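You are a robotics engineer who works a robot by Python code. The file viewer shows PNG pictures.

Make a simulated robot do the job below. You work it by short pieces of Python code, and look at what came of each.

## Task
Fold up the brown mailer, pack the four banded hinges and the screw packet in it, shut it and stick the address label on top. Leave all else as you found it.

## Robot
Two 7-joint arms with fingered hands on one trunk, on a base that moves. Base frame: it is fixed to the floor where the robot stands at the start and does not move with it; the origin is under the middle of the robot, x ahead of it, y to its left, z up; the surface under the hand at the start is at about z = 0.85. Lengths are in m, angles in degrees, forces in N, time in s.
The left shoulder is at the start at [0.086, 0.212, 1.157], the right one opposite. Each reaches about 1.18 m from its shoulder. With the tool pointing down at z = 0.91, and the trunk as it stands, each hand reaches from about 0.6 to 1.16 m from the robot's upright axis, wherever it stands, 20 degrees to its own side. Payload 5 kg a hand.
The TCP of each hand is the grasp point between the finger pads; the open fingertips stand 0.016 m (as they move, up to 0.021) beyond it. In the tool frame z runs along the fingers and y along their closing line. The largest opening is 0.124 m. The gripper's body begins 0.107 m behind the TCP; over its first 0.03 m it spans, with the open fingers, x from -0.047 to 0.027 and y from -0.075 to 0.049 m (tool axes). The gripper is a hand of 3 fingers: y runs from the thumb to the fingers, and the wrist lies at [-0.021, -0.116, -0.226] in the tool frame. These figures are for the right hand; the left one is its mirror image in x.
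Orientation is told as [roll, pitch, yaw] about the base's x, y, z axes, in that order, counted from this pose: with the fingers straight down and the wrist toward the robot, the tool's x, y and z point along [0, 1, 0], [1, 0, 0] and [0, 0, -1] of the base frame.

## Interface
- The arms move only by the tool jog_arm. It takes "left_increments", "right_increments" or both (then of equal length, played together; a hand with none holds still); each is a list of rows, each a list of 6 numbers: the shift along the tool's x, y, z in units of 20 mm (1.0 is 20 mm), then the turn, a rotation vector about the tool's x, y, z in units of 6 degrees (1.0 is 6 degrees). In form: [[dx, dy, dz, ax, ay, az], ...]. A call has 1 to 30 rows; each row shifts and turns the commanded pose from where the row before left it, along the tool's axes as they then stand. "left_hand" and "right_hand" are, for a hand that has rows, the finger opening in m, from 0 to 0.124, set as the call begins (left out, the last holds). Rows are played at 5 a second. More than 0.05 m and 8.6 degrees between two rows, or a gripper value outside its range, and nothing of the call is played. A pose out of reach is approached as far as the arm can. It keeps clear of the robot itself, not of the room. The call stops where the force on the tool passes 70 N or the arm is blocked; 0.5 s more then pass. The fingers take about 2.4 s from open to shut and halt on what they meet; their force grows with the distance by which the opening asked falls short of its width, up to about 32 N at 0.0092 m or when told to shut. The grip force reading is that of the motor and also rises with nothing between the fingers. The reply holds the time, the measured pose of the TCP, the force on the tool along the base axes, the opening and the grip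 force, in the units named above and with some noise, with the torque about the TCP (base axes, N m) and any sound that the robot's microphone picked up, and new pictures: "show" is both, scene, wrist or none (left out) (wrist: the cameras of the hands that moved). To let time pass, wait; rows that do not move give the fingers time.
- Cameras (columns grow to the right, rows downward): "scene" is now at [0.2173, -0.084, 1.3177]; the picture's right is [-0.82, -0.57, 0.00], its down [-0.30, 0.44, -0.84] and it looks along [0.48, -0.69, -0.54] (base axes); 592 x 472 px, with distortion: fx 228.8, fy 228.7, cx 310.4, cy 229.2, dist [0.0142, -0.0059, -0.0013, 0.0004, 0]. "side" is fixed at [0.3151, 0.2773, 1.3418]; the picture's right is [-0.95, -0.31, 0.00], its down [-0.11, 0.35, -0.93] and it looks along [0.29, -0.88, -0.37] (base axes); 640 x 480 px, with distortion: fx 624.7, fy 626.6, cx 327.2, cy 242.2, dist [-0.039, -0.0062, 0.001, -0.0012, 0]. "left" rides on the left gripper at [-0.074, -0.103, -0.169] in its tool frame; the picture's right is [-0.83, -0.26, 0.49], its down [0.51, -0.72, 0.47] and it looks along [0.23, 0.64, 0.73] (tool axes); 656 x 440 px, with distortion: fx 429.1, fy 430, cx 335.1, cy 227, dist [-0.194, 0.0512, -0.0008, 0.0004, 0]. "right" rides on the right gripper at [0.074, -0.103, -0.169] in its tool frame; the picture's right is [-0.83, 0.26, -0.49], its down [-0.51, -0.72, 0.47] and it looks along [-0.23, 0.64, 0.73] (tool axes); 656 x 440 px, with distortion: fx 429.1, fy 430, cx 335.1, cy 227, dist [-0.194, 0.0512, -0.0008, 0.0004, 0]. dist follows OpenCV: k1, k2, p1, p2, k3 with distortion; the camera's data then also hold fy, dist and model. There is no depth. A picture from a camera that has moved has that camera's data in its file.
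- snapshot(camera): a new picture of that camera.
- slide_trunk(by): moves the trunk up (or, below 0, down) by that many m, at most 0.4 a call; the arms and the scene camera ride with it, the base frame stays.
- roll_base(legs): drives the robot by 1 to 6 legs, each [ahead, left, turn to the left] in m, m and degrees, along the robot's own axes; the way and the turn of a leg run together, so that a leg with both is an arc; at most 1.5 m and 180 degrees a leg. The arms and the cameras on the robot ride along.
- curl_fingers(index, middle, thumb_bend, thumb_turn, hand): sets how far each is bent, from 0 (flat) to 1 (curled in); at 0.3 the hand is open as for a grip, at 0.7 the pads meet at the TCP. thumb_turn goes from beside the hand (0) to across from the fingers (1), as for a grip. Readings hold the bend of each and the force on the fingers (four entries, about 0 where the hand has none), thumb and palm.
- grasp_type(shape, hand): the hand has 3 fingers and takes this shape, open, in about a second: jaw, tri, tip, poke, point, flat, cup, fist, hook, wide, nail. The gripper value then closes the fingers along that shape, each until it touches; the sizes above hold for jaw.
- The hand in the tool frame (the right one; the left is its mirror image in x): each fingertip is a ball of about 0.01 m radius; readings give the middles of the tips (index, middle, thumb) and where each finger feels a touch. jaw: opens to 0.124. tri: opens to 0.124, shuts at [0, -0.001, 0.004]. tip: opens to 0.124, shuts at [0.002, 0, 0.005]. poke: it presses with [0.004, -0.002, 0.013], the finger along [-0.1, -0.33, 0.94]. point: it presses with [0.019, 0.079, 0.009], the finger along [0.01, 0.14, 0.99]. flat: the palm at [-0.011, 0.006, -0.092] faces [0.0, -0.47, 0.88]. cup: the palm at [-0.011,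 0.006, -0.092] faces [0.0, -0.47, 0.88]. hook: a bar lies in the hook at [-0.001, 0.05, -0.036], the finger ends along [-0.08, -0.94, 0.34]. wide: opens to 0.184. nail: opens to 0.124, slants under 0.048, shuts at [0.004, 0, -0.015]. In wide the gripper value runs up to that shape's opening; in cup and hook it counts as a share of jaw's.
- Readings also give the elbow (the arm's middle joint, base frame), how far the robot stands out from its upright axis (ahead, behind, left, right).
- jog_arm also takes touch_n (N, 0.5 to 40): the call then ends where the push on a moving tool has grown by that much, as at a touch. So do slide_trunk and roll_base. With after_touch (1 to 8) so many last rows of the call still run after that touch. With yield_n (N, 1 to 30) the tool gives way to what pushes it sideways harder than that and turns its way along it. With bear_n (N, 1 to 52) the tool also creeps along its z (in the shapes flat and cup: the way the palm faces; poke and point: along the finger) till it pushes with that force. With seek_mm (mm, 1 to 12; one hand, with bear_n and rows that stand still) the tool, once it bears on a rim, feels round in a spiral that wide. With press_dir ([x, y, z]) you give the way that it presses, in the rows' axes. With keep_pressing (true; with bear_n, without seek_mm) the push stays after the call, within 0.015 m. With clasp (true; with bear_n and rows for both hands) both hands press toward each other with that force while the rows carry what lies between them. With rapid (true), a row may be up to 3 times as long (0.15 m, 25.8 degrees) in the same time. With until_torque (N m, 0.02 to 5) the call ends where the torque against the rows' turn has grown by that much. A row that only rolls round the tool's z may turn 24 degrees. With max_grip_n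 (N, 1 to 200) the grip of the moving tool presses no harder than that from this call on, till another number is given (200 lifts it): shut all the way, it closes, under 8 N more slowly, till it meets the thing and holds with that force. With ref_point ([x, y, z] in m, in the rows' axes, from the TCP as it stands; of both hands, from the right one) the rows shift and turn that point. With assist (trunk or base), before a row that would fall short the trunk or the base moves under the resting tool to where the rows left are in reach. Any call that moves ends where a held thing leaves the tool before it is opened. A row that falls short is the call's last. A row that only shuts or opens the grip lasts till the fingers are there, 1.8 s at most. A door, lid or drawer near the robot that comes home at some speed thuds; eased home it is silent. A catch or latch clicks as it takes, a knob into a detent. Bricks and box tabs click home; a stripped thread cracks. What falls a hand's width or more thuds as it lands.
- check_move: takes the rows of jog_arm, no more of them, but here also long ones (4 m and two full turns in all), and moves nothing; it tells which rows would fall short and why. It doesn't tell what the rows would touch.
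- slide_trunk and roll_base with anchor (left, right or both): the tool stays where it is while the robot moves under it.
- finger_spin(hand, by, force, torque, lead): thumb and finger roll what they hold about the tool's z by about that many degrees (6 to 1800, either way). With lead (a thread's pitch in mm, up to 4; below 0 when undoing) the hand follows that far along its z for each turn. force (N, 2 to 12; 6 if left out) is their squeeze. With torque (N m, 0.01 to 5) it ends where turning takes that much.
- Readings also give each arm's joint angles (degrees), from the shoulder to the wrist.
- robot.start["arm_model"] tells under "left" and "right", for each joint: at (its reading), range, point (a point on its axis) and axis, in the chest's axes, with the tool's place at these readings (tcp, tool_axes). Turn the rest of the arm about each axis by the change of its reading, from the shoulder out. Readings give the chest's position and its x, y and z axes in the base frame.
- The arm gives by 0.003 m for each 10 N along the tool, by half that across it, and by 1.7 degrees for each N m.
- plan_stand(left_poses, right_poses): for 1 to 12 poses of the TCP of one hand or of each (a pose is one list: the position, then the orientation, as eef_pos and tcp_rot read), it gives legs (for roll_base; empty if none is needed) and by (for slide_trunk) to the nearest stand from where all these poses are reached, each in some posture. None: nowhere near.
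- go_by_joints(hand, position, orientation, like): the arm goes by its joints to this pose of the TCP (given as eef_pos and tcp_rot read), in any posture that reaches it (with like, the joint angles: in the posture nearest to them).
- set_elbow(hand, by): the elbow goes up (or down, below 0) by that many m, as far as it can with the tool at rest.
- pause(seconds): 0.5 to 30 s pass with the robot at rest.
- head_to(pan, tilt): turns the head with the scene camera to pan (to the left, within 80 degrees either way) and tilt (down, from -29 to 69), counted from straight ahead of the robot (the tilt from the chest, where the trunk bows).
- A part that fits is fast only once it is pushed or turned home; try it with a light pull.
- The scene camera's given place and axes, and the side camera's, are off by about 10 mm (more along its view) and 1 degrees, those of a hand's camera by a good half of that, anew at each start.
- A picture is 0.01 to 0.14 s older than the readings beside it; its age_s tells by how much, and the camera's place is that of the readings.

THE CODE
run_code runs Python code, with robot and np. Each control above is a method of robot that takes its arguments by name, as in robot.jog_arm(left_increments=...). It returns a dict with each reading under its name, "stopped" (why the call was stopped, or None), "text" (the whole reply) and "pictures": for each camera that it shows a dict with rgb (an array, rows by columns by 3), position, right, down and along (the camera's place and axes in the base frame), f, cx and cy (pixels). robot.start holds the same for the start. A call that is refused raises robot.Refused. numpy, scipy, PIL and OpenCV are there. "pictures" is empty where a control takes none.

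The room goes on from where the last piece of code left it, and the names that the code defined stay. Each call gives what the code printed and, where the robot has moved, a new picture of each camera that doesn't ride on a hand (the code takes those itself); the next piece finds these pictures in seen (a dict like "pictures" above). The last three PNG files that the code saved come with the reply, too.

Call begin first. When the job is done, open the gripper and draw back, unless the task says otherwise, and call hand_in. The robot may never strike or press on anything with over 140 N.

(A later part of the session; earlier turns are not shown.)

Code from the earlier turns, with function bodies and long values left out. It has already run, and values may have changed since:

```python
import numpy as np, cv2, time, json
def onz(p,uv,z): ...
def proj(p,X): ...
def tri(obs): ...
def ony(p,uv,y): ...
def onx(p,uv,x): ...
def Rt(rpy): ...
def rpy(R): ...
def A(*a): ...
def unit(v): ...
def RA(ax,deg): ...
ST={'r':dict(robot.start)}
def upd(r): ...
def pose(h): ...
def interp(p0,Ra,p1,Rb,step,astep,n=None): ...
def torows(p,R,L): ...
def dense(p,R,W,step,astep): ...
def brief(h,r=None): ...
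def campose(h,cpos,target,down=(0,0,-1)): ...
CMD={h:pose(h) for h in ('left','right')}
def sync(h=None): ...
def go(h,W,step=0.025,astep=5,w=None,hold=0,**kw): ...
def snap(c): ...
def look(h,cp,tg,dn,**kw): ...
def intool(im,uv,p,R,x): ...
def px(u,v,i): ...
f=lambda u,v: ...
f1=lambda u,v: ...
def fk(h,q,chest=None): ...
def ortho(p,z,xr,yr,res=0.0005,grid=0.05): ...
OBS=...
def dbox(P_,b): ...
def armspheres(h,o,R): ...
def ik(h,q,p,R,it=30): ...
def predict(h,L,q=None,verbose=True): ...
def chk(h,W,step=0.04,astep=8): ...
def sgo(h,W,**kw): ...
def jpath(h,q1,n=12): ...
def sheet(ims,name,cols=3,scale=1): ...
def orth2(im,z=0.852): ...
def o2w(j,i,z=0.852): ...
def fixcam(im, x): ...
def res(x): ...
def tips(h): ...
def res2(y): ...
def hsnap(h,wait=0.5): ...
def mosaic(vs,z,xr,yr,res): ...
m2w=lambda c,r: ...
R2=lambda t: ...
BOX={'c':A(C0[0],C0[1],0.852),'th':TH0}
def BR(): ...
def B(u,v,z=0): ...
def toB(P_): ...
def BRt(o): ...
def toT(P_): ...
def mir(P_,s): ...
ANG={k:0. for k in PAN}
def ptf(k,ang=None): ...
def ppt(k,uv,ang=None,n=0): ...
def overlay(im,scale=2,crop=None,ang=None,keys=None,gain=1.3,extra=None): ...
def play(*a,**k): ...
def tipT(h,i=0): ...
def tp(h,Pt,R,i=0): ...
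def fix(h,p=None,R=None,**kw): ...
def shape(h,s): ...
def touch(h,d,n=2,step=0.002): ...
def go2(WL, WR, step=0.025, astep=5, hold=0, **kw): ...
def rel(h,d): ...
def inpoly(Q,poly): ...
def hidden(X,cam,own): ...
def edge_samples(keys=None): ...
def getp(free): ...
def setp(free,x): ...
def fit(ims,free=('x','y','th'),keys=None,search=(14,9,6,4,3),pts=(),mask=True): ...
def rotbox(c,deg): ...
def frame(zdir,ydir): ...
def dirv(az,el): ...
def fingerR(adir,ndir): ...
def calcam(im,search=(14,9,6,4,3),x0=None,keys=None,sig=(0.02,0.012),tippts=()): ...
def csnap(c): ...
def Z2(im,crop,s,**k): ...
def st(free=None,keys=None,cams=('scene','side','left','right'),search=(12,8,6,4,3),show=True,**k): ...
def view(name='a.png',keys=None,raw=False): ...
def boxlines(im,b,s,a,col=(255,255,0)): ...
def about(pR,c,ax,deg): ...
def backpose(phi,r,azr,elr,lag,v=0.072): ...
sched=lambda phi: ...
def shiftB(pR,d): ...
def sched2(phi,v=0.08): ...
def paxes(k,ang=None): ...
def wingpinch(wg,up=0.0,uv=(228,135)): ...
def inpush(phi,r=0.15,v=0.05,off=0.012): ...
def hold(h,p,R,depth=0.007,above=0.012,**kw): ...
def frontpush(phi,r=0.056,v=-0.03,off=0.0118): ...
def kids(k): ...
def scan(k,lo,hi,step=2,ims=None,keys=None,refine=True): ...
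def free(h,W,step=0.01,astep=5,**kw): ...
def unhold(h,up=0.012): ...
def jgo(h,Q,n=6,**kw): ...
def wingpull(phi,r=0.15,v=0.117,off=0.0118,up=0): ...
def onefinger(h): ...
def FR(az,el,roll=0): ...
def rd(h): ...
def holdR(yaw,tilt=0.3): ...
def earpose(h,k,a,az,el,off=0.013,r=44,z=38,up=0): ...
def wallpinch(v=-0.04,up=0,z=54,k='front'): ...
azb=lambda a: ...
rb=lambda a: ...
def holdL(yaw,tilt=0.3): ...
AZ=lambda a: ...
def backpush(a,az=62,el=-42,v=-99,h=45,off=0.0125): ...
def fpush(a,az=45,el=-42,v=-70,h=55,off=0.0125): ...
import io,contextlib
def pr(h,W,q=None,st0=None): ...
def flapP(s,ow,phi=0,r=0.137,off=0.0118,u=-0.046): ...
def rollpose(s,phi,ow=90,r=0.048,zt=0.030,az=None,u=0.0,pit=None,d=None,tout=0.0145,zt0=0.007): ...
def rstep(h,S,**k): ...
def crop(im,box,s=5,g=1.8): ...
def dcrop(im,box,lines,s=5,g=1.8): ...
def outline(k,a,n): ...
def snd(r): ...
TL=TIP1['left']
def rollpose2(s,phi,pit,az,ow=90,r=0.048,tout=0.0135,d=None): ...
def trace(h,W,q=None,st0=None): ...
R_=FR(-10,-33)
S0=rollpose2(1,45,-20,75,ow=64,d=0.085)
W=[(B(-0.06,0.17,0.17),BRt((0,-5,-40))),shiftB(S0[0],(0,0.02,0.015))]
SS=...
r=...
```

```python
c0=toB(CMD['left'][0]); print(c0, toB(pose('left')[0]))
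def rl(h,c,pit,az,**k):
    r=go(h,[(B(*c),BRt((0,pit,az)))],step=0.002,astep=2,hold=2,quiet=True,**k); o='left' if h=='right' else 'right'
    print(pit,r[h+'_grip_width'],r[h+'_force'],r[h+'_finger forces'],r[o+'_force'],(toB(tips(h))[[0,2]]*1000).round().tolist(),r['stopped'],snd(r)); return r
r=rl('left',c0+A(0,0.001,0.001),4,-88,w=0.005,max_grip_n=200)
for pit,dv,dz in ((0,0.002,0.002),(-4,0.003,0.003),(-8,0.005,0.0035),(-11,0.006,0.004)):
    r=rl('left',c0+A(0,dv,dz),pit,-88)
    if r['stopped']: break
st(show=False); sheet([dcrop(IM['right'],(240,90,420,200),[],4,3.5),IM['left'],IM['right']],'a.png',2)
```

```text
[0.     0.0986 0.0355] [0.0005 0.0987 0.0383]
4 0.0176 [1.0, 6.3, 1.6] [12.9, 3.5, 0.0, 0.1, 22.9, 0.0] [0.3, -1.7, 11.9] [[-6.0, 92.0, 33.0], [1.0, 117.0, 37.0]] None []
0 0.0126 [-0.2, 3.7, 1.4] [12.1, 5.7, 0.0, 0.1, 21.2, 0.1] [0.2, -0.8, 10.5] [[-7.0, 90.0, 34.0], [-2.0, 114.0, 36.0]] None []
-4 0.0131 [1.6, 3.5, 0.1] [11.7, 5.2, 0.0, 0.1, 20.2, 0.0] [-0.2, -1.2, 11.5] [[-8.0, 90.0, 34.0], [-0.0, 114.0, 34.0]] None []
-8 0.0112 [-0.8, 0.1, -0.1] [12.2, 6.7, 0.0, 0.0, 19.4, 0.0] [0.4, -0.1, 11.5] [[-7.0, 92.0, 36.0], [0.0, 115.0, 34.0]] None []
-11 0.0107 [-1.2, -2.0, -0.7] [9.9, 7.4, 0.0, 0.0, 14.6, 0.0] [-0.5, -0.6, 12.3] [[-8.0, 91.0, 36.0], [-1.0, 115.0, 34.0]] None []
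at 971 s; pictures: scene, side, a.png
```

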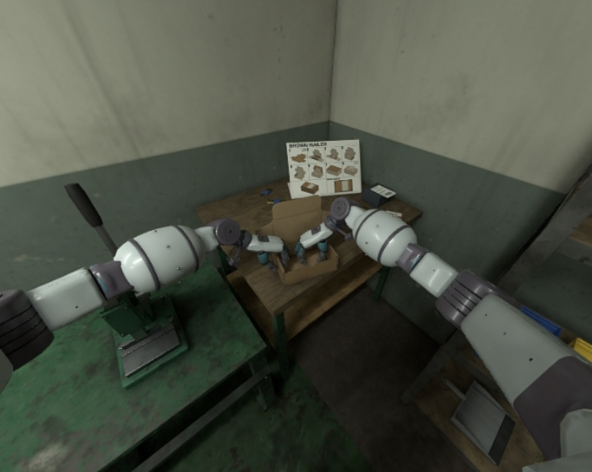

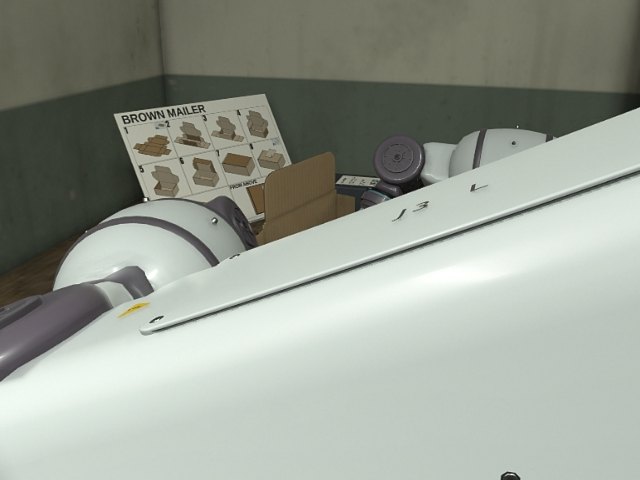

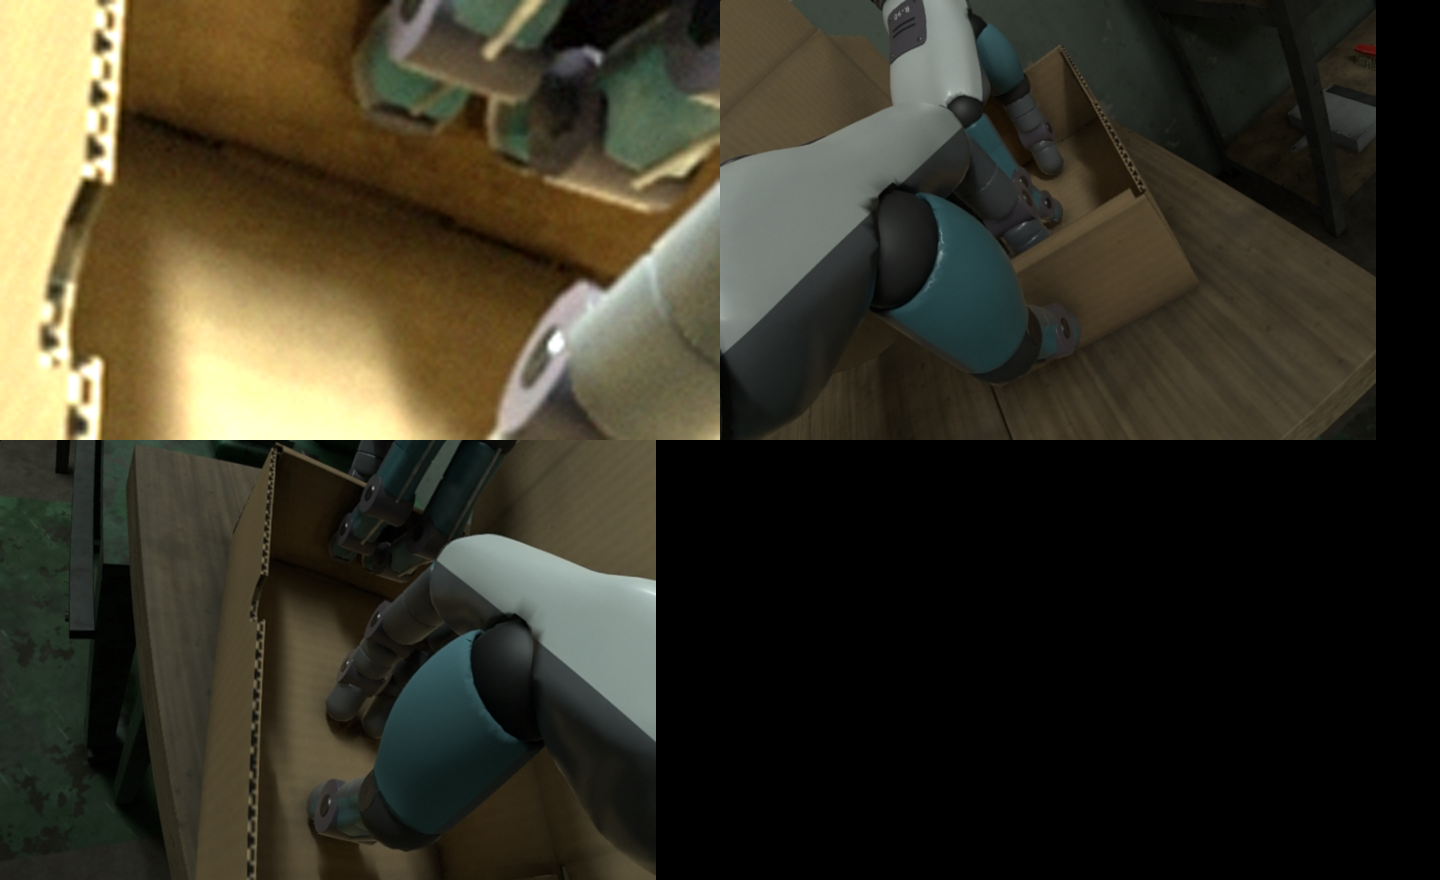

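```python
for pit,dv,dz in ((-6,0.006,0.002),(-1,0.006,0.001),(3,0.006,0.0)):
    r=rl('left',c0+A(0,dv,dz),pit,-88)
r=go('left',[shiftB(CMD['left'],(0,0,0.001))],w=0.034,hold=6,quiet=True); brief('left'); print(snd(r))
st(show=False); sheet([dcrop(IM['right'],(240,90,420,200),[],4,3.5),IM['left'],IM['right']],'a.png',2)
```

```text
-6 0.012 [0.1, -5.5, 0.4] [10.0, 7.9, 0.0, 0.1, 13.4, 0.0] [-0.7, 0.7, 12.8] [[-8.0, 93.0, 35.0], [-1.0, 116.0, 34.0]] None []
-1 0.0112 [-2.0, -2.9, 4.2] [11.0, 7.6, 0.0, 0.0, 15.3, 0.0] [-0.2, -0.4, 12.5] [[-8.0, 93.0, 34.0], [-2.0, 116.0, 35.0]] None []
3 0.0111 [-2.5, -3.4, 4.1] [10.8, 8.2, 0.0, 0.0, 14.9, 0.0] [0.2, 0.2, 11.9] [[-7.0, 92.0, 34.0], [-0.0, 117.0, 36.0]] None []
   NOTE ['heard: click, click, click, click']
left pos [0.5864, -0.432, 0.8904] rot [0.4, 3.1, -101.2] F [0.7, 0.2, 0.2] w 0.0349 ff [0.0, 0.0, 0.0, 0.0, 0.0, 0.0] elb [0.5137, 0.0833, 1.2045] q [75.9, 31.4, -84.3, 81.3, 86.8, -49.6, -28.9] 
['heard: click, click, click, click']
at 976 s; pictures: scene, side, a.png
```

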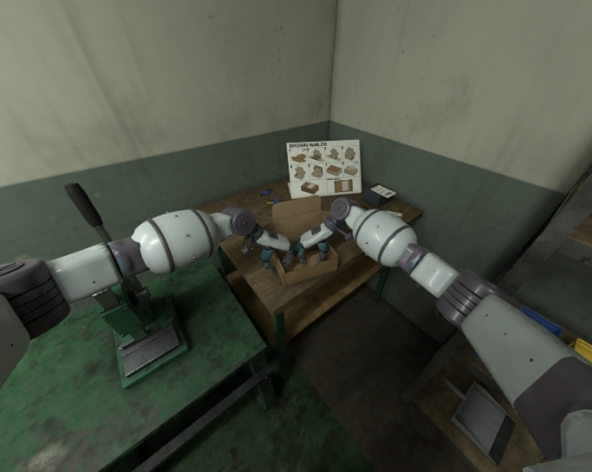

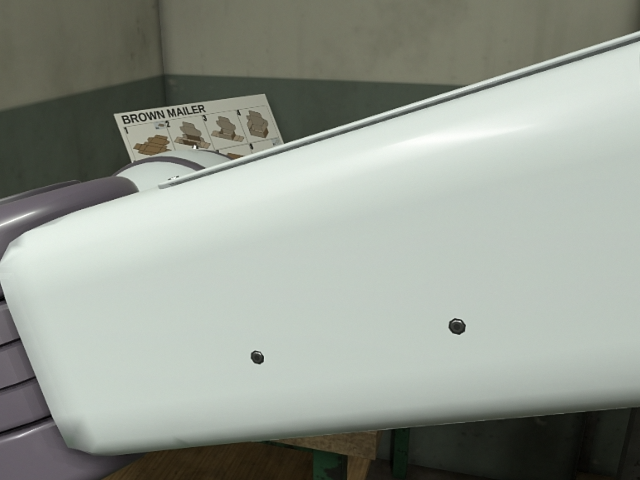

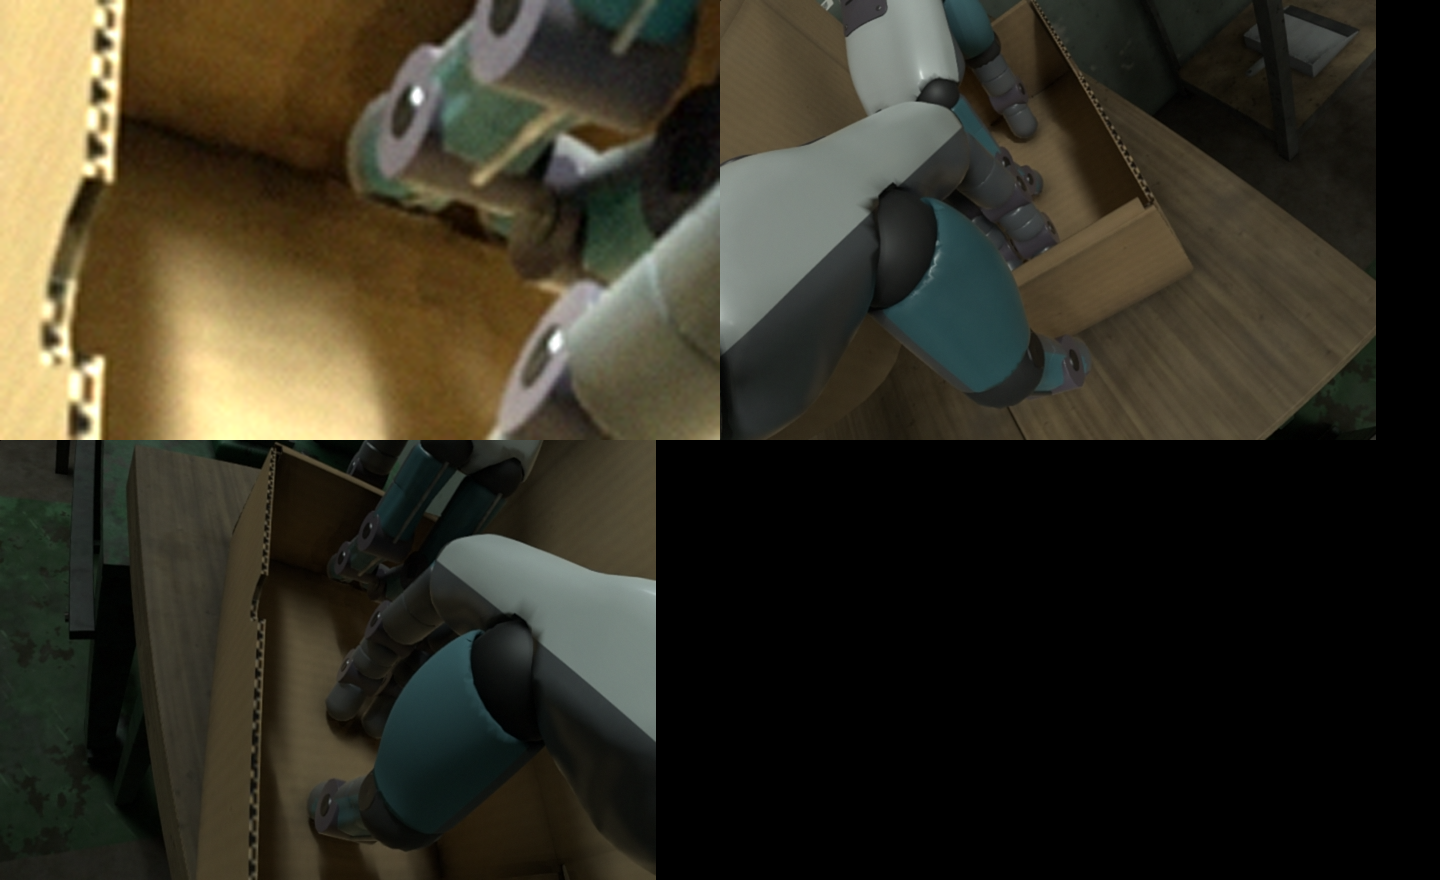

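```python
ANG.update(owL=90,stL=90,iwL=90,efL=90,ebL=90)
sgo('left',[shiftB(CMD['left'],(0,0.002,0.07)),(B(-0.06,0.17,0.15),BRt((0,0,-50))),(B(-0.2,0.32,0.06),BRt((0,0,-25))),(B(-0.22,0.40,-0.03),BRt((0,0,-25)))],step=0.02,hold=1,quiet=True)
unhold('right',0.012)
sgo('right',[rel('right',(0,0,0.09)),(B(-0.03,-0.17,0.15),BRt((0,5,40)))],step=0.015,hold=1,quiet=True)
st(['x','y','th','back','front','lid'],['owL','owR','front','back','lid','tuck','stL','stR'],search=(6,4,3))
```

```text
pred left clear (0.124, 'fore', 'ram') ikerr 0.0001 q [ 52.  70. -90. 131.   8. -56.  78.] elb [0.39 0.4  1.22]
  pred right clear (0.069, 'fore', 'shelf') ikerr 0.0000 q [ 63.  43. -48.  82.  78. -72. -30.] elb [-0.02 -0.71  1.17]
fit n 604 med 0.52 {'x': 559.1, 'y': -537.5, 'th': -13.5, 'back': 91.3, 'front': 90.8, 'lid': -3.1} inT [-52.8  59. ]
at 989 s; pictures: scene, side, a.png
```

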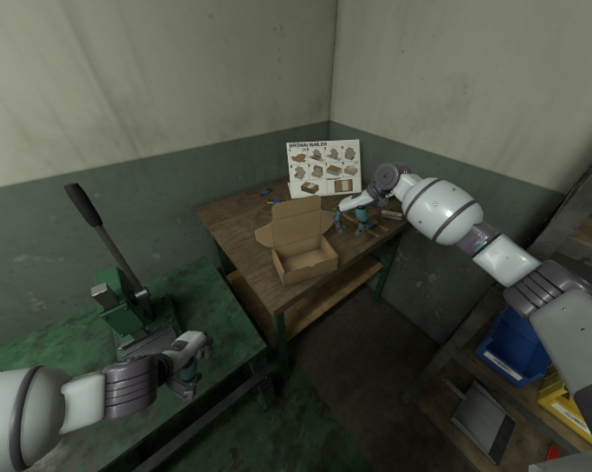

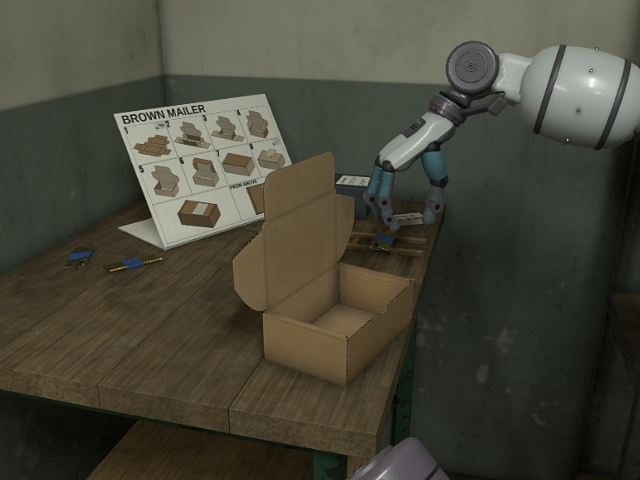

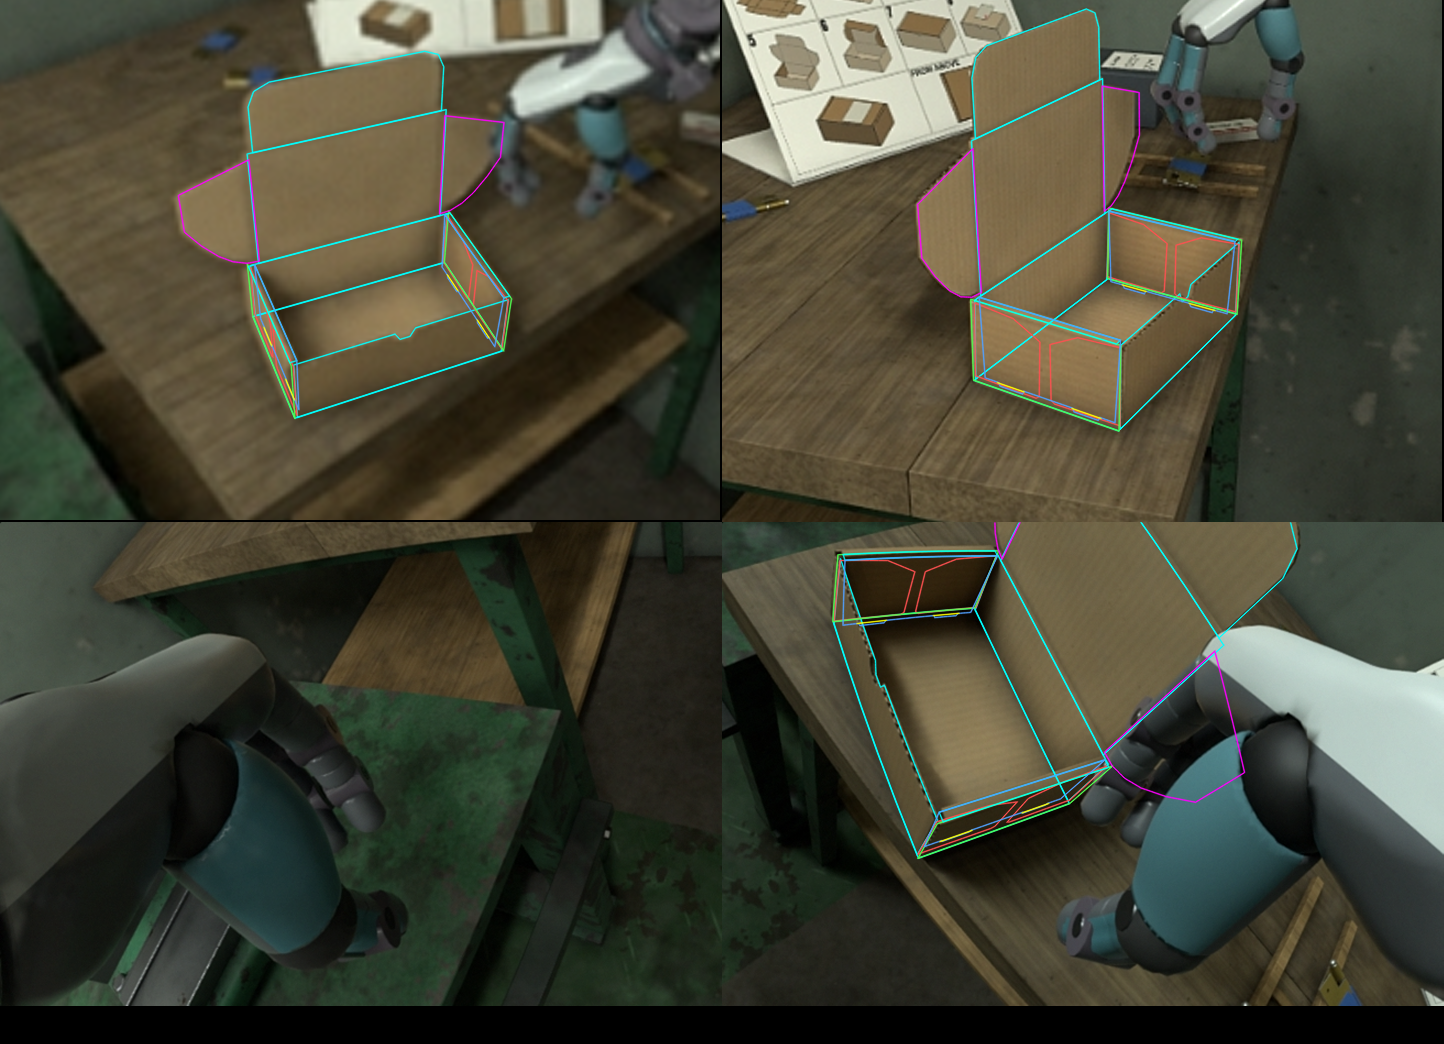

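```python
S_=IM['side']; C_=IM['scene']; IM0=dict(IM)
for nm,px in (('hingeA',(134,264)),('hingeB',(80,257)),('cardBL',(165,249)),('cardback',(118,228)),('cardBR?',(262,222))):
    print(nm,onz(S_,px,0.855))
print('card TL',tri([(S_,(112,108)),(C_,(286.5,142))]))
sheet([crop(S_,(50,225,190,290),8,1.8),crop(S_,(330,165,470,270),8,1.8)],'a.png',1)
```

```text
hingeA [[ 1.0235 -0.6781  0.855 ]]
hingeB [[ 1.147 -0.674  0.855]]
cardBL [[ 1.0079 -0.7661  0.855 ]]
cardback [[ 1.1766 -0.8435  0.855 ]]
cardBR? [[ 0.8845 -0.9846  0.855 ]]
card TL (array([ 1.1423, -0.829 ,  1.1227]), [array([1.5, 2.4]), array([-0.4, -1. ])])
at 989 s; pictures: a.png
```

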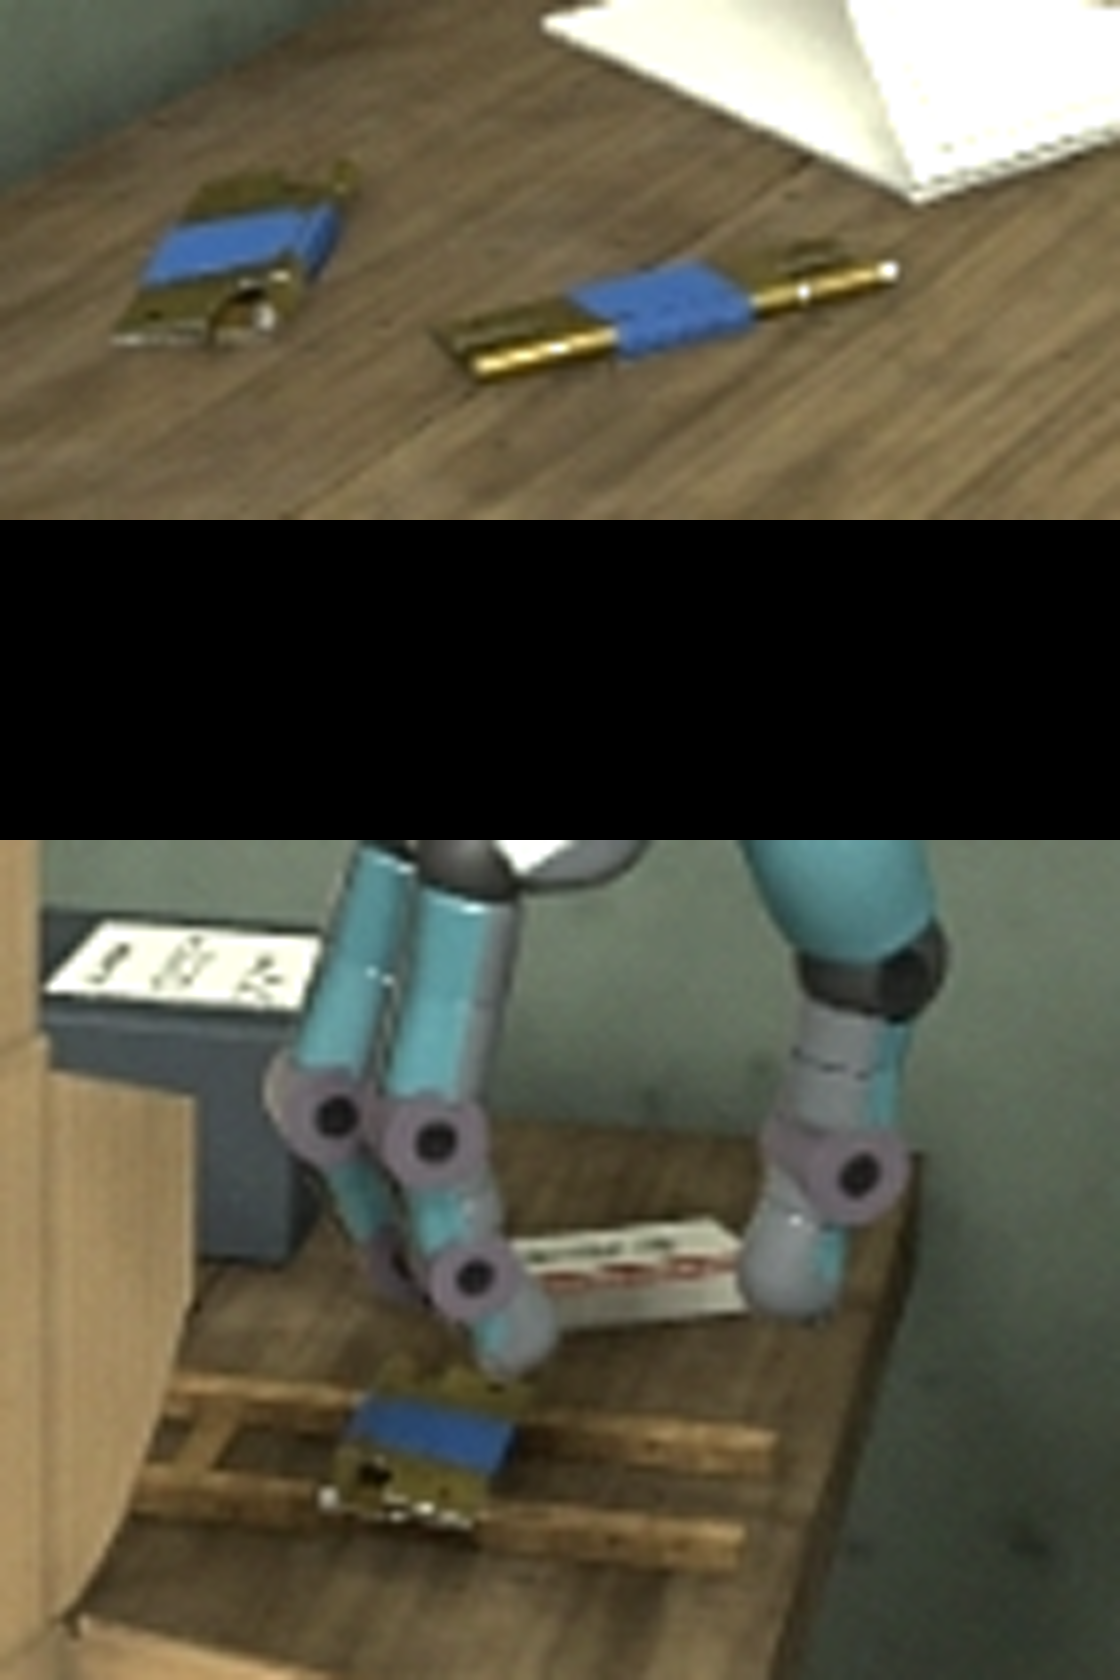

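```python
cands=[(A(0.55,-0.90,1.03),Rt((0,10,-10))),(A(0.55,-0.95,1.05),Rt((0,0,-35))),(A(0.52,-1.0,1.05),Rt((0,-5,-50))),(A(0.58,-1.0,1.05),Rt((0,-10,-55)))]
for c in cands: print(pr('right',[c]))
print(ST['r']['right_joint angles'])
```

```text
((0.064, 'fore', 'shelf'), np.float64(0.0), [78.0, 33.0, -49.0, 44.0, 65.0, -70.0, -17.0], [0.09, -0.69, 1.24])
((0.046, 'fore', 'shelf'), np.float64(0.0), [74.0, 38.0, -46.0, 54.0, 49.0, -63.0, 13.0], [0.05, -0.7, 1.23])
((0.026, 'fore', 'shelf'), np.float64(0.0), [71.0, 40.0, -44.0, 57.0, 37.0, -62.0, 30.0], [0.03, -0.71, 1.21])
((0.047, 'fore', 'shelf'), np.float64(0.0), [74.0, 33.0, -45.0, 48.0, 27.0, -58.0, 37.0], [0.08, -0.68, 1.22])
[62.7, 43.2, -47.3, 81.8, 78.0, -72.5, -30.5]
at 989 s; pictures: none, as the robot has not moved
```

```python
@contextlib.contextmanager
def stance(x,y,hd,dz=0):
    r=ST['r']; old=(r['chest position'],r['chest axes']); x0,y0,h0=r['robot x, y, heading']; Q=RA((0,0,1),hd-h0)
    r['chest position']=list(A(x,y,dz)+Q@(A(old[0])-A(x0,y0,0))); r['chest axes']=(A(old[1])@Q.T).tolist()
    try: yield
    finally: r['chest position'],r['chest axes']=old
def clr(h,q,obs=None):
    o,R,_=fk(h,q); best=(9,)
    for c,rad,nm in armspheres(h,o,R):
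        for k,b in (obs or OBS).items():
            d=dbox(c,b)-rad
            if d<best[0]: best=(round(float(d),3),nm,k)
    return best
SEED=[(40,20,-20,70,40,-80,0),(60,30,-45,60,60,-70,-20),(30,10,0,60,0,-70,0),(50,15,-20,40,10,-60,20)]
def reach(h,p,R,obs=None):
    out=[]
    for s_ in SEED:
        q,e=ik(h,A(s_),p,R,80)
        if e<0.001: out.append((clr(h,q,obs),np.round(q).tolist(),fk(h,q)[0][3].round(2).tolist()))
    return max(out) if out else None
OBS['card']=((0.80,-1.2,0.85),(1.2,-0.80,1.14))
OBS['card']=((0.92,-1.2,0.85),(1.2,-0.80,1.14))
tg={'hB':(A(1.147,-0.674,0.865),Rt((0,0,0))),'hA':(A(1.02,-0.678,0.865),Rt((0,0,40))),'r1':(A(0.57,-0.94,0.88),Rt((0,0,0))),'r2':(A(0.69,-1.0,0.87),Rt((0,0,0))),'pk':(A(0.56,-1.1,0.87),Rt((0,0,-60))),'lab':(A(0.63,-1.13,0.93),Rt((0,-50,-20))),'box':(A(0.6,-0.5,0.87),Rt((0,0,60))),'box0':(A(0.6,-0.5,0.87),Rt((0,0,0)))}
for sx in ((0.10,-0.35,5),(0.14,-0.40,10),(0.08,-0.25,-15)):
    print(sx)
    with stance(*sx):
        for k,t in tg.items(): print('  ',k,reach('right',*t))
```

```text
(0.1, -0.35, 5)
   hB None
   hA ((-0.031, 'wrist', 'card'), [64.0, 31.0, -36.0, 40.0, 72.0, -58.0, -47.0], [0.51, -0.75, 1.15])
   r1 ((0.014, 'upper', 'shelf'), [30.0, 101.0, -67.0, 111.0, 26.0, -15.0, 72.0], [0.16, -1.03, 1.43])
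   r2 ((0.061, 'upper', 'shelf'), [11.0, 32.0, 34.0, 90.0, 42.0, -76.0, -24.0], [0.19, -0.83, 0.98])
   pk ((0.041, 'upper', 'shelf'), [2.0, 101.0, -43.0, 102.0, 35.0, -42.0, 117.0], [0.2, -1.03, 1.44])
   lab ((-0.065, 'upper', 'shelf'), [-25.0, 42.0, 34.0, 93.0, 72.0, 5.0, -21.0], [-0.01, -0.9, 1.07])
   box ((0.063, 'upper', 'shelf'), [11.0, 38.0, -15.0, 121.0, 55.0, -73.0, -24.0], [0.2, -0.84, 0.99])
   box0 None
(0.14, -0.4, 10)
   hB ((0.038, 'fore', 'card'), [62.0, 14.0, 5.0, 37.0, 8.0, -54.0, -6.0], [0.59, -0.66, 1.12])
   hA ((-0.031, 'wrist', 'card'), [52.0, 41.0, -35.0, 62.0, 70.0, -57.0, -31.0], [0.51, -0.85, 1.12])
   r1 ((-0.065, 'upper', 'shelf'), [-31.0, 35.0, 41.0, 121.0, 50.0, -61.0, -0.0], [0.01, -0.93, 1.06])
   r2 ((0.082, 'upper', 'wall'), [20.0, 99.0, -57.0, 103.0, 34.0, -12.0, 69.0], [0.28, -1.07, 1.42])
   pk ((0.095, 'upper', 'wall'), [8.0, 108.0, -60.0, 112.0, 24.0, -42.0, 137.0], [0.28, -1.06, 1.49])
   lab ((0.057, 'fore', 'wall'), [-7.0, 100.0, -62.0, 102.0, 126.0, 79.0, -8.0], [0.3, -1.07, 1.42])
   box None
   box0 None
(0.08, -0.25, -15)
   hB None
   hA None
   r1 ((0.071, 'upper', 'shelf'), [24.0, 28.0, 18.0, 89.0, 42.0, -80.0, -31.0], [0.11, -0.72, 0.98])
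   r2 ((0.129, 'upper', 'shelf'), [43.0, 28.0, 11.0, 61.0, 38.0, -72.0, -39.0], [0.23, -0.74, 1.04])
   pk ((0.108, 'upper', 'shelf'), [33.0, 25.0, 23.0, 77.0, 1.0, -73.0, 17.0], [0.17, -0.71, 0.99])
   lab ((0.034, 'upper', 'shelf'), [22.0, 34.0, 20.0, 68.0, 102.0, -24.0, -76.0], [0.08, -0.75, 1.0])
   box ((0.094, 'fore', 'table'), [23.0, 12.0, -8.0, 106.0, 47.0, -97.0, -53.0], [0.15, -0.58, 0.92])
   box0 ((0.122, 'fore', 'table'), [19.0, 23.0, -25.0, 119.0, 15.0, -80.0, 19.0], [0.09, -0.65, 0.94])
at 989 s; pictures: none, as the robot has not moved
```

```python
ANG.update(back=90,front=90,lid=-2,wgL=0,wgR=0)
p0=wallpinch(v=-0.04,up=0.06,z=50); p1=wallpinch(v=-0.04,z=50)
go('right',[rel('right',(0,0,0))],w=0.036,hold=1,quiet=True)
sgo('right',[(B(-0.075,-0.10,0.14),BRt((0,0,15))),p0],step=0.02,hold=1,quiet=True); fix('right',*p0)
r=go('right',[p1],step=0.008,hold=1,touch_n=3,quiet=True); brief('right')
print((toB(tips('right'))*1000).round())
st()
```

```text
pred right clear (0.068, 'fore', 'shelf') ikerr 0.0001 q [ 51.  42. -49. 108.  38. -72.  35.] elb [-0.05 -0.68  1.11]
right pos [0.4861, -0.5586, 0.9056] rot [0.2, 0.1, -13.3] F [-1.3, 0.0, -0.4] w 0.0357 ff [0.0, 0.0, 0.0, 0.0, 0.0, 0.0] elb [-0.0589, -0.6645, 1.0813] q [47.1, 40.2, -49.6, 104.0, 34.2, -67.6, 33.9] 
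[[-39. -29.  49.]
 [-38. -54.  49.]
 [-95. -38.  50.]]
at 996 s; pictures: scene, side, a.png
```

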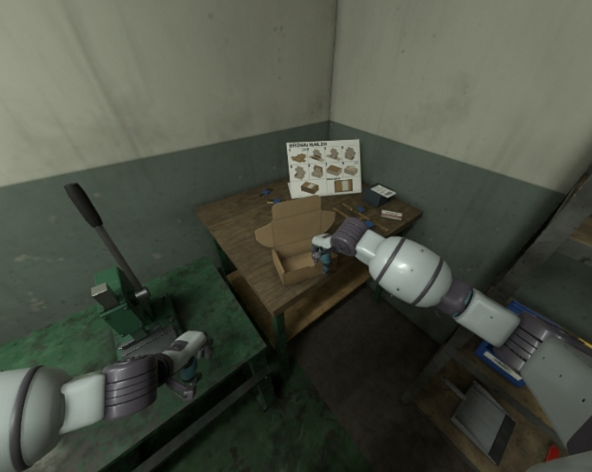

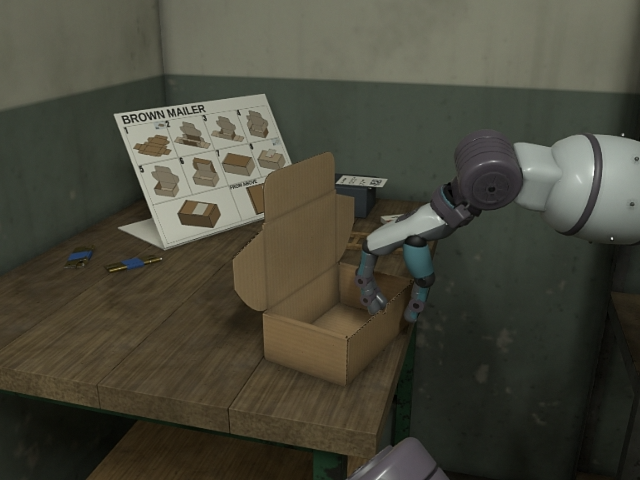

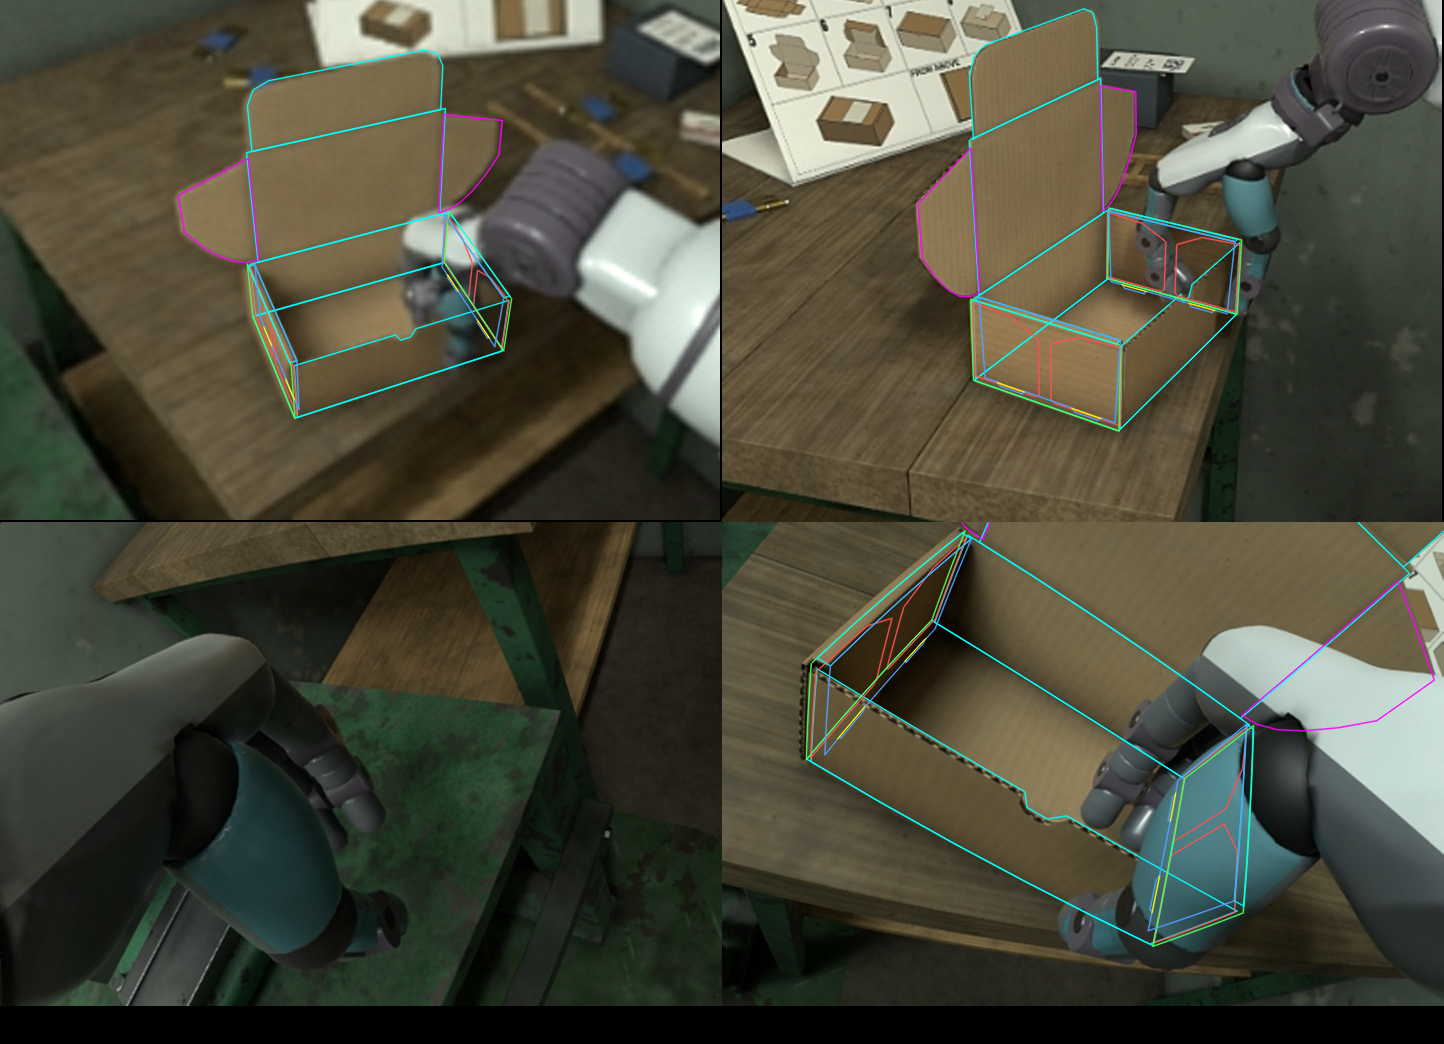

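```python
r=go('right',[rel('right',(0,0,0))],w=0.0,hold=6,quiet=True,max_grip_n=15); brief('right')
old=(BOX['c'].copy(),BOX['th'])
BOX['c'][:2]=(0.635,-0.495); BOX['th']=-10
p2=wallpinch(v=-0.04,z=50)
r=go('right',[p2],step=0.006,astep=1,hold=2,quiet=True); brief('right')
r=go('right',[rel('right',(0,0,0))],w=0.036,hold=5,quiet=True)
go('right',[rel('right',(0,0,0.06)),shiftB(p2,(-0.03,-0.03,0.10))],step=0.015,hold=1,quiet=True)
st(['x','y','th','back','front','lid'],['owL','owR','front','back','lid','tuck','stL','stR'],search=(10,6,4,3))
```

```text
right pos [0.486, -0.5586, 0.9056] rot [0.2, 0.1, -13.3] F [0.6, -0.7, -0.6] w 0.0007 ff [7.4, 5.4, 0.1, 0.0, 12.8, 0.0] elb [-0.0589, -0.6645, 1.0813] q [47.1, 40.2, -49.6, 104.0, 34.2, -67.5, 33.9] 
right pos [0.5623, -0.5214, 0.9035] rot [0.1, 0.2, -10.0] F [0.5, -0.2, 0.5] w 0.0007 ff [8.0, 4.7, 0.0, 0.0, 12.7, 0.1] elb [0.02, -0.6302, 1.0782] q [52.8, 31.3, -52.5, 94.8, 34.1, -67.2, 30.4] 
fit n 566 med 0.50 {'x': 634.1, 'y': -496.2, 'th': -11.7, 'back': 89.7, 'front': 89.9, 'lid': -1.4} inT [24.1 96.5]
at 1008 s; pictures: scene, side, a.png
```

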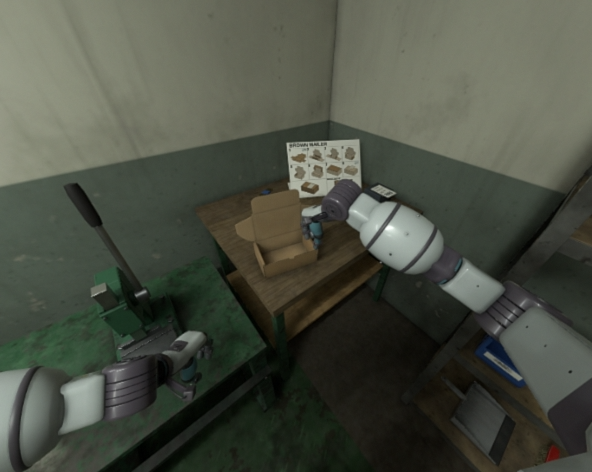

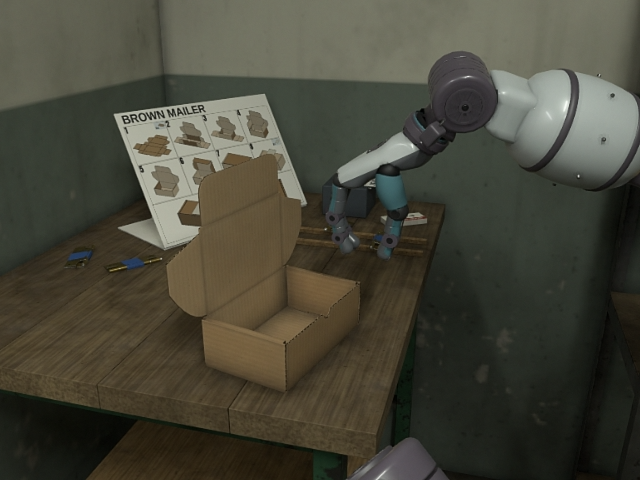

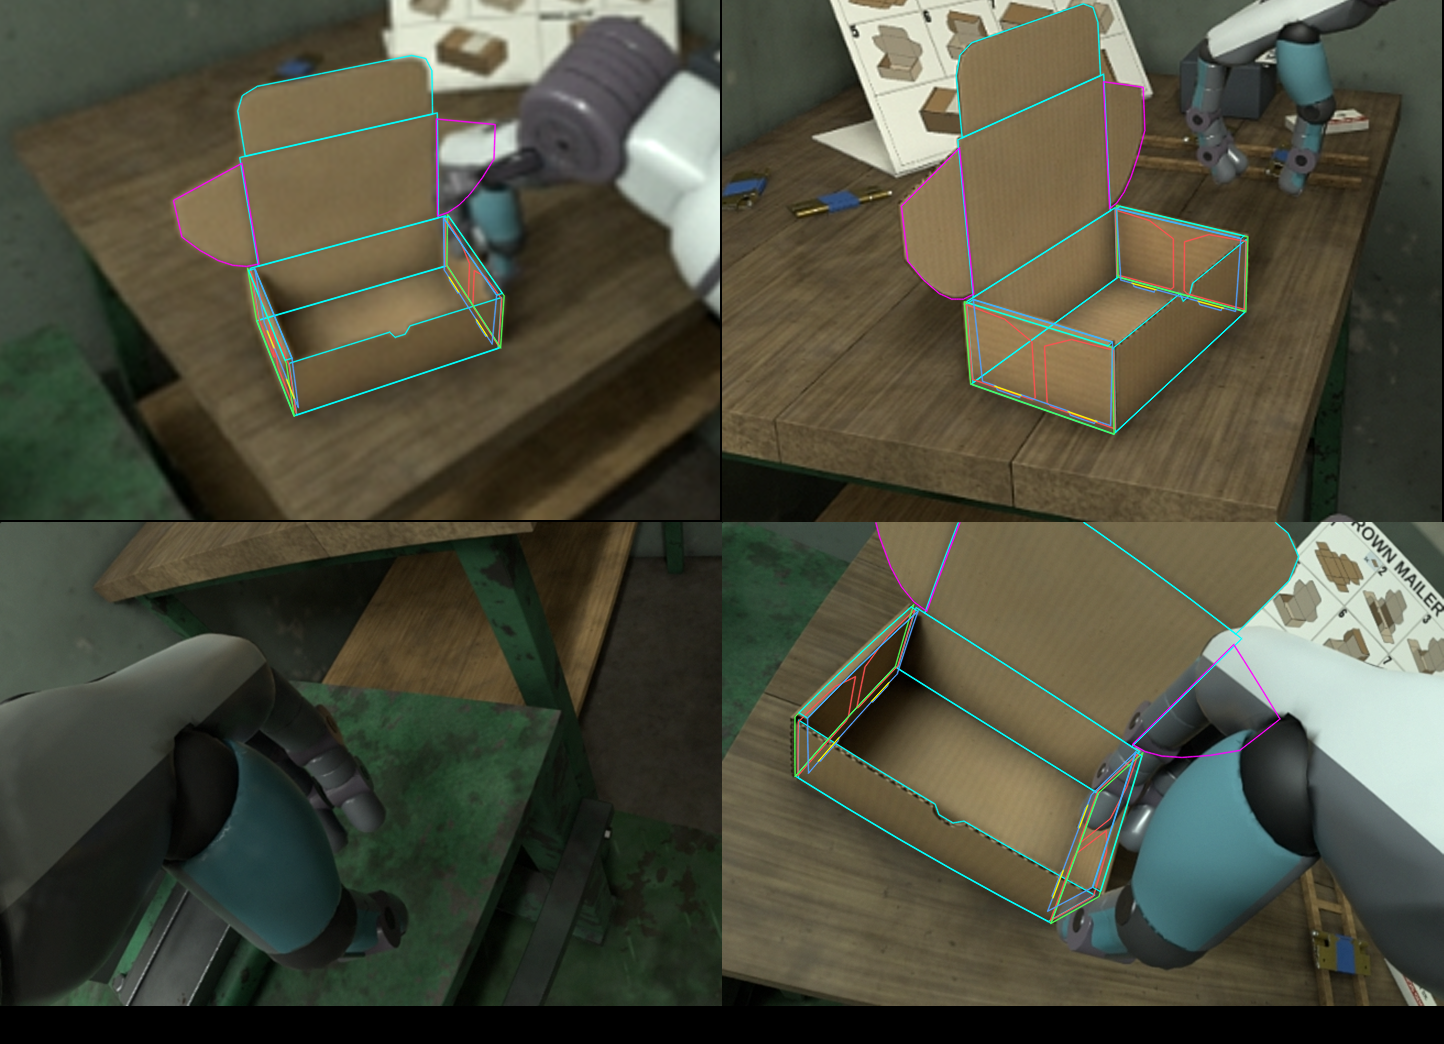

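```python
def vcam(h,p,R,im=None):
    im=dict(im or IM[h]); p0,R0=im['tcp']; Q=R@R0.T
    im['position']=list(p+Q@(A(im['position'])-p0))
    for k in ('right','down','along'): im[k]=list(Q@A(im[k]))
    im['tcp']=(p,R); return im
vc=vcam('right',A(0.3971,-0.7815,0.8979),Rt((-0.1,17.3,66.1)))
for px in ((88,66),(68,106)):
    X=onz(vc,px,0.02)[0]; print(X, RA((0,0,1),28.6)@(X-A(-0.05,-0.098,0)))
W=[(A(0.40,0.05,0.90),Rt((0,0,-15))),(A(0.42,0.34,0.92),Rt((0,0,31)))]
trace('left',W)
W2=[(A(0.50,-0.66,1.05),Rt((0,0,-10)))]
trace('right',W2)
```

```text
[ 0.0313 -0.1176  0.02  ] [0.0808 0.0217 0.02  ]
[ 0.0091 -0.246   0.02  ] [ 0.1228 -0.1016  0.02  ]
   [-340.0, 487.0, 48.0] (0.206, 'fore', 'ram') 0.0309 [28.0, 89.0, -69.0, 142.0, 5.0, -59.0, 98.0] [0.31, 0.49, 1.33]
   [-379.0, 776.0, 68.0] (0.269, 'wrist', 'ram') 0.0317 [-4.0, 120.0, -63.0, 138.0, -3.0, -54.0, 162.0] [0.33, 0.43, 1.57]
   [-98.0, -188.0, 198.0] (0.079, 'upper', 'shelf') 0.0 [59.0, 45.0, -44.0, 100.0, 51.0, -73.0, 20.0] [-0.04, -0.71, 1.16]
at 1008 s; pictures: none, as the robot has not moved
```

```python
q0=A(ST['r']['left_joint angles']); print(q0)
for q1 in ([10,35,-10,105,20,-80,10],[5,35,10,105,25,-85,0],[0,30,25,105,25,-90,0]):
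    q1=A(q1); print(q1)
    for t in np.linspace(0,1,5):
        q=q0+(q1-q0)*t; o,R,_=fk('left',q); print('  ',o[7].round(2),np.round(rpy(R)),o[3].round(2),clr('left',q))
    for sx in ((0.10,-0.18,-15),(0.16,-0.38,10)):
        with stance(*sx): print('   at',sx,fk('left',q1)[0][7].round(2),clr('left',q1))
```

```text
[ 51.3  69.9 -88.2 130.8   8.3 -55.4  77.5]
[ 10.  35. -10. 105.  20. -80.  10.]
   [ 0.44 -0.09  0.82] [  0.  -0. -39.] [0.39 0.4  1.22] (0.186, 'fore', 'ram')
   [ 0.51 -0.14  0.83] [  8.  -3. -41.] [0.39 0.36 1.16] (0.147, 'fore', 'ram')
   [ 0.57 -0.15  0.83] [ 12.  -2. -40.] [0.36 0.34 1.09] (0.122, 'fore', 'ram')
   [ 0.61 -0.1   0.81] [ 14.   5. -35.] [0.3  0.31 1.02] (0.098, 'wrist', 'press')
   [ 0.6  -0.    0.75] [ 12.  17. -30.] [0.23 0.3  0.98] (0.024, 'wrist', 'press')
   at (0.1, -0.18, -15) [0.71 0.07 0.75] (-0.062, 'wrist', 'ram')
   at (0.16, -0.38, 10) [0.61 0.1  0.75] (0.006, 'wrist', 'press')
[  5.  35.  10. 105.  25. -85.   0.]
   [ 0.44 -0.09  0.82] [  0.  -0. -39.] [0.39 0.4  1.22] (0.186, 'fore', 'ram')
   [ 0.54 -0.14  0.86] [  9.  -5. -40.] [0.38 0.37 1.15] (0.138, 'fore', 'ram')
   [ 0.62 -0.13  0.88] [ 14.  -3. -36.] [0.35 0.34 1.09] (0.104, 'fore', 'ram')
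   [ 0.66 -0.03  0.86] [ 15.   5. -30.] [0.29 0.33 1.03] (0.037, 'wrist', 'ram')
   [0.64 0.14 0.81] [ 12.  18. -23.] [0.2  0.32 0.98] (0.011, 'wrist', 'ram')
   at (0.1, -0.18, -15) [0.72 0.21 0.81] (-0.019, 'cam', 'press')
   at (0.16, -0.38, 10) [0.55 0.23 0.81] (0.081, 'cam', 'press')
[  0.  30.  25. 105.  25. -90.   0.]
   [ 0.44 -0.09  0.82] [  0.  -0. -39.] [0.39 0.4  1.22] (0.186, 'fore', 'ram')
   [ 0.55 -0.15  0.87] [  8.  -7. -38.] [0.38 0.36 1.15] (0.136, 'fore', 'ram')
   [ 0.64 -0.12  0.9 ] [ 11.  -5. -31.] [0.34 0.34 1.07] (0.1, 'fore', 'ram')
   [0.68 0.02 0.88] [ 11.   5. -20.] [0.26 0.32 1.01] (0.03, 'wrist', 'ram')
   [0.61 0.23 0.81] [  8.  20. -10.] [0.15 0.32 0.96] (0.07, 'cam', 'press')
   at (0.1, -0.18, -15) [0.66 0.29 0.81] (0.062, 'cam', 'press')
   at (0.16, -0.38, 10) [0.47 0.29 0.81] (0.15, 'cam', 'press')
at 1008 s; pictures: none, as the robot has not moved
```

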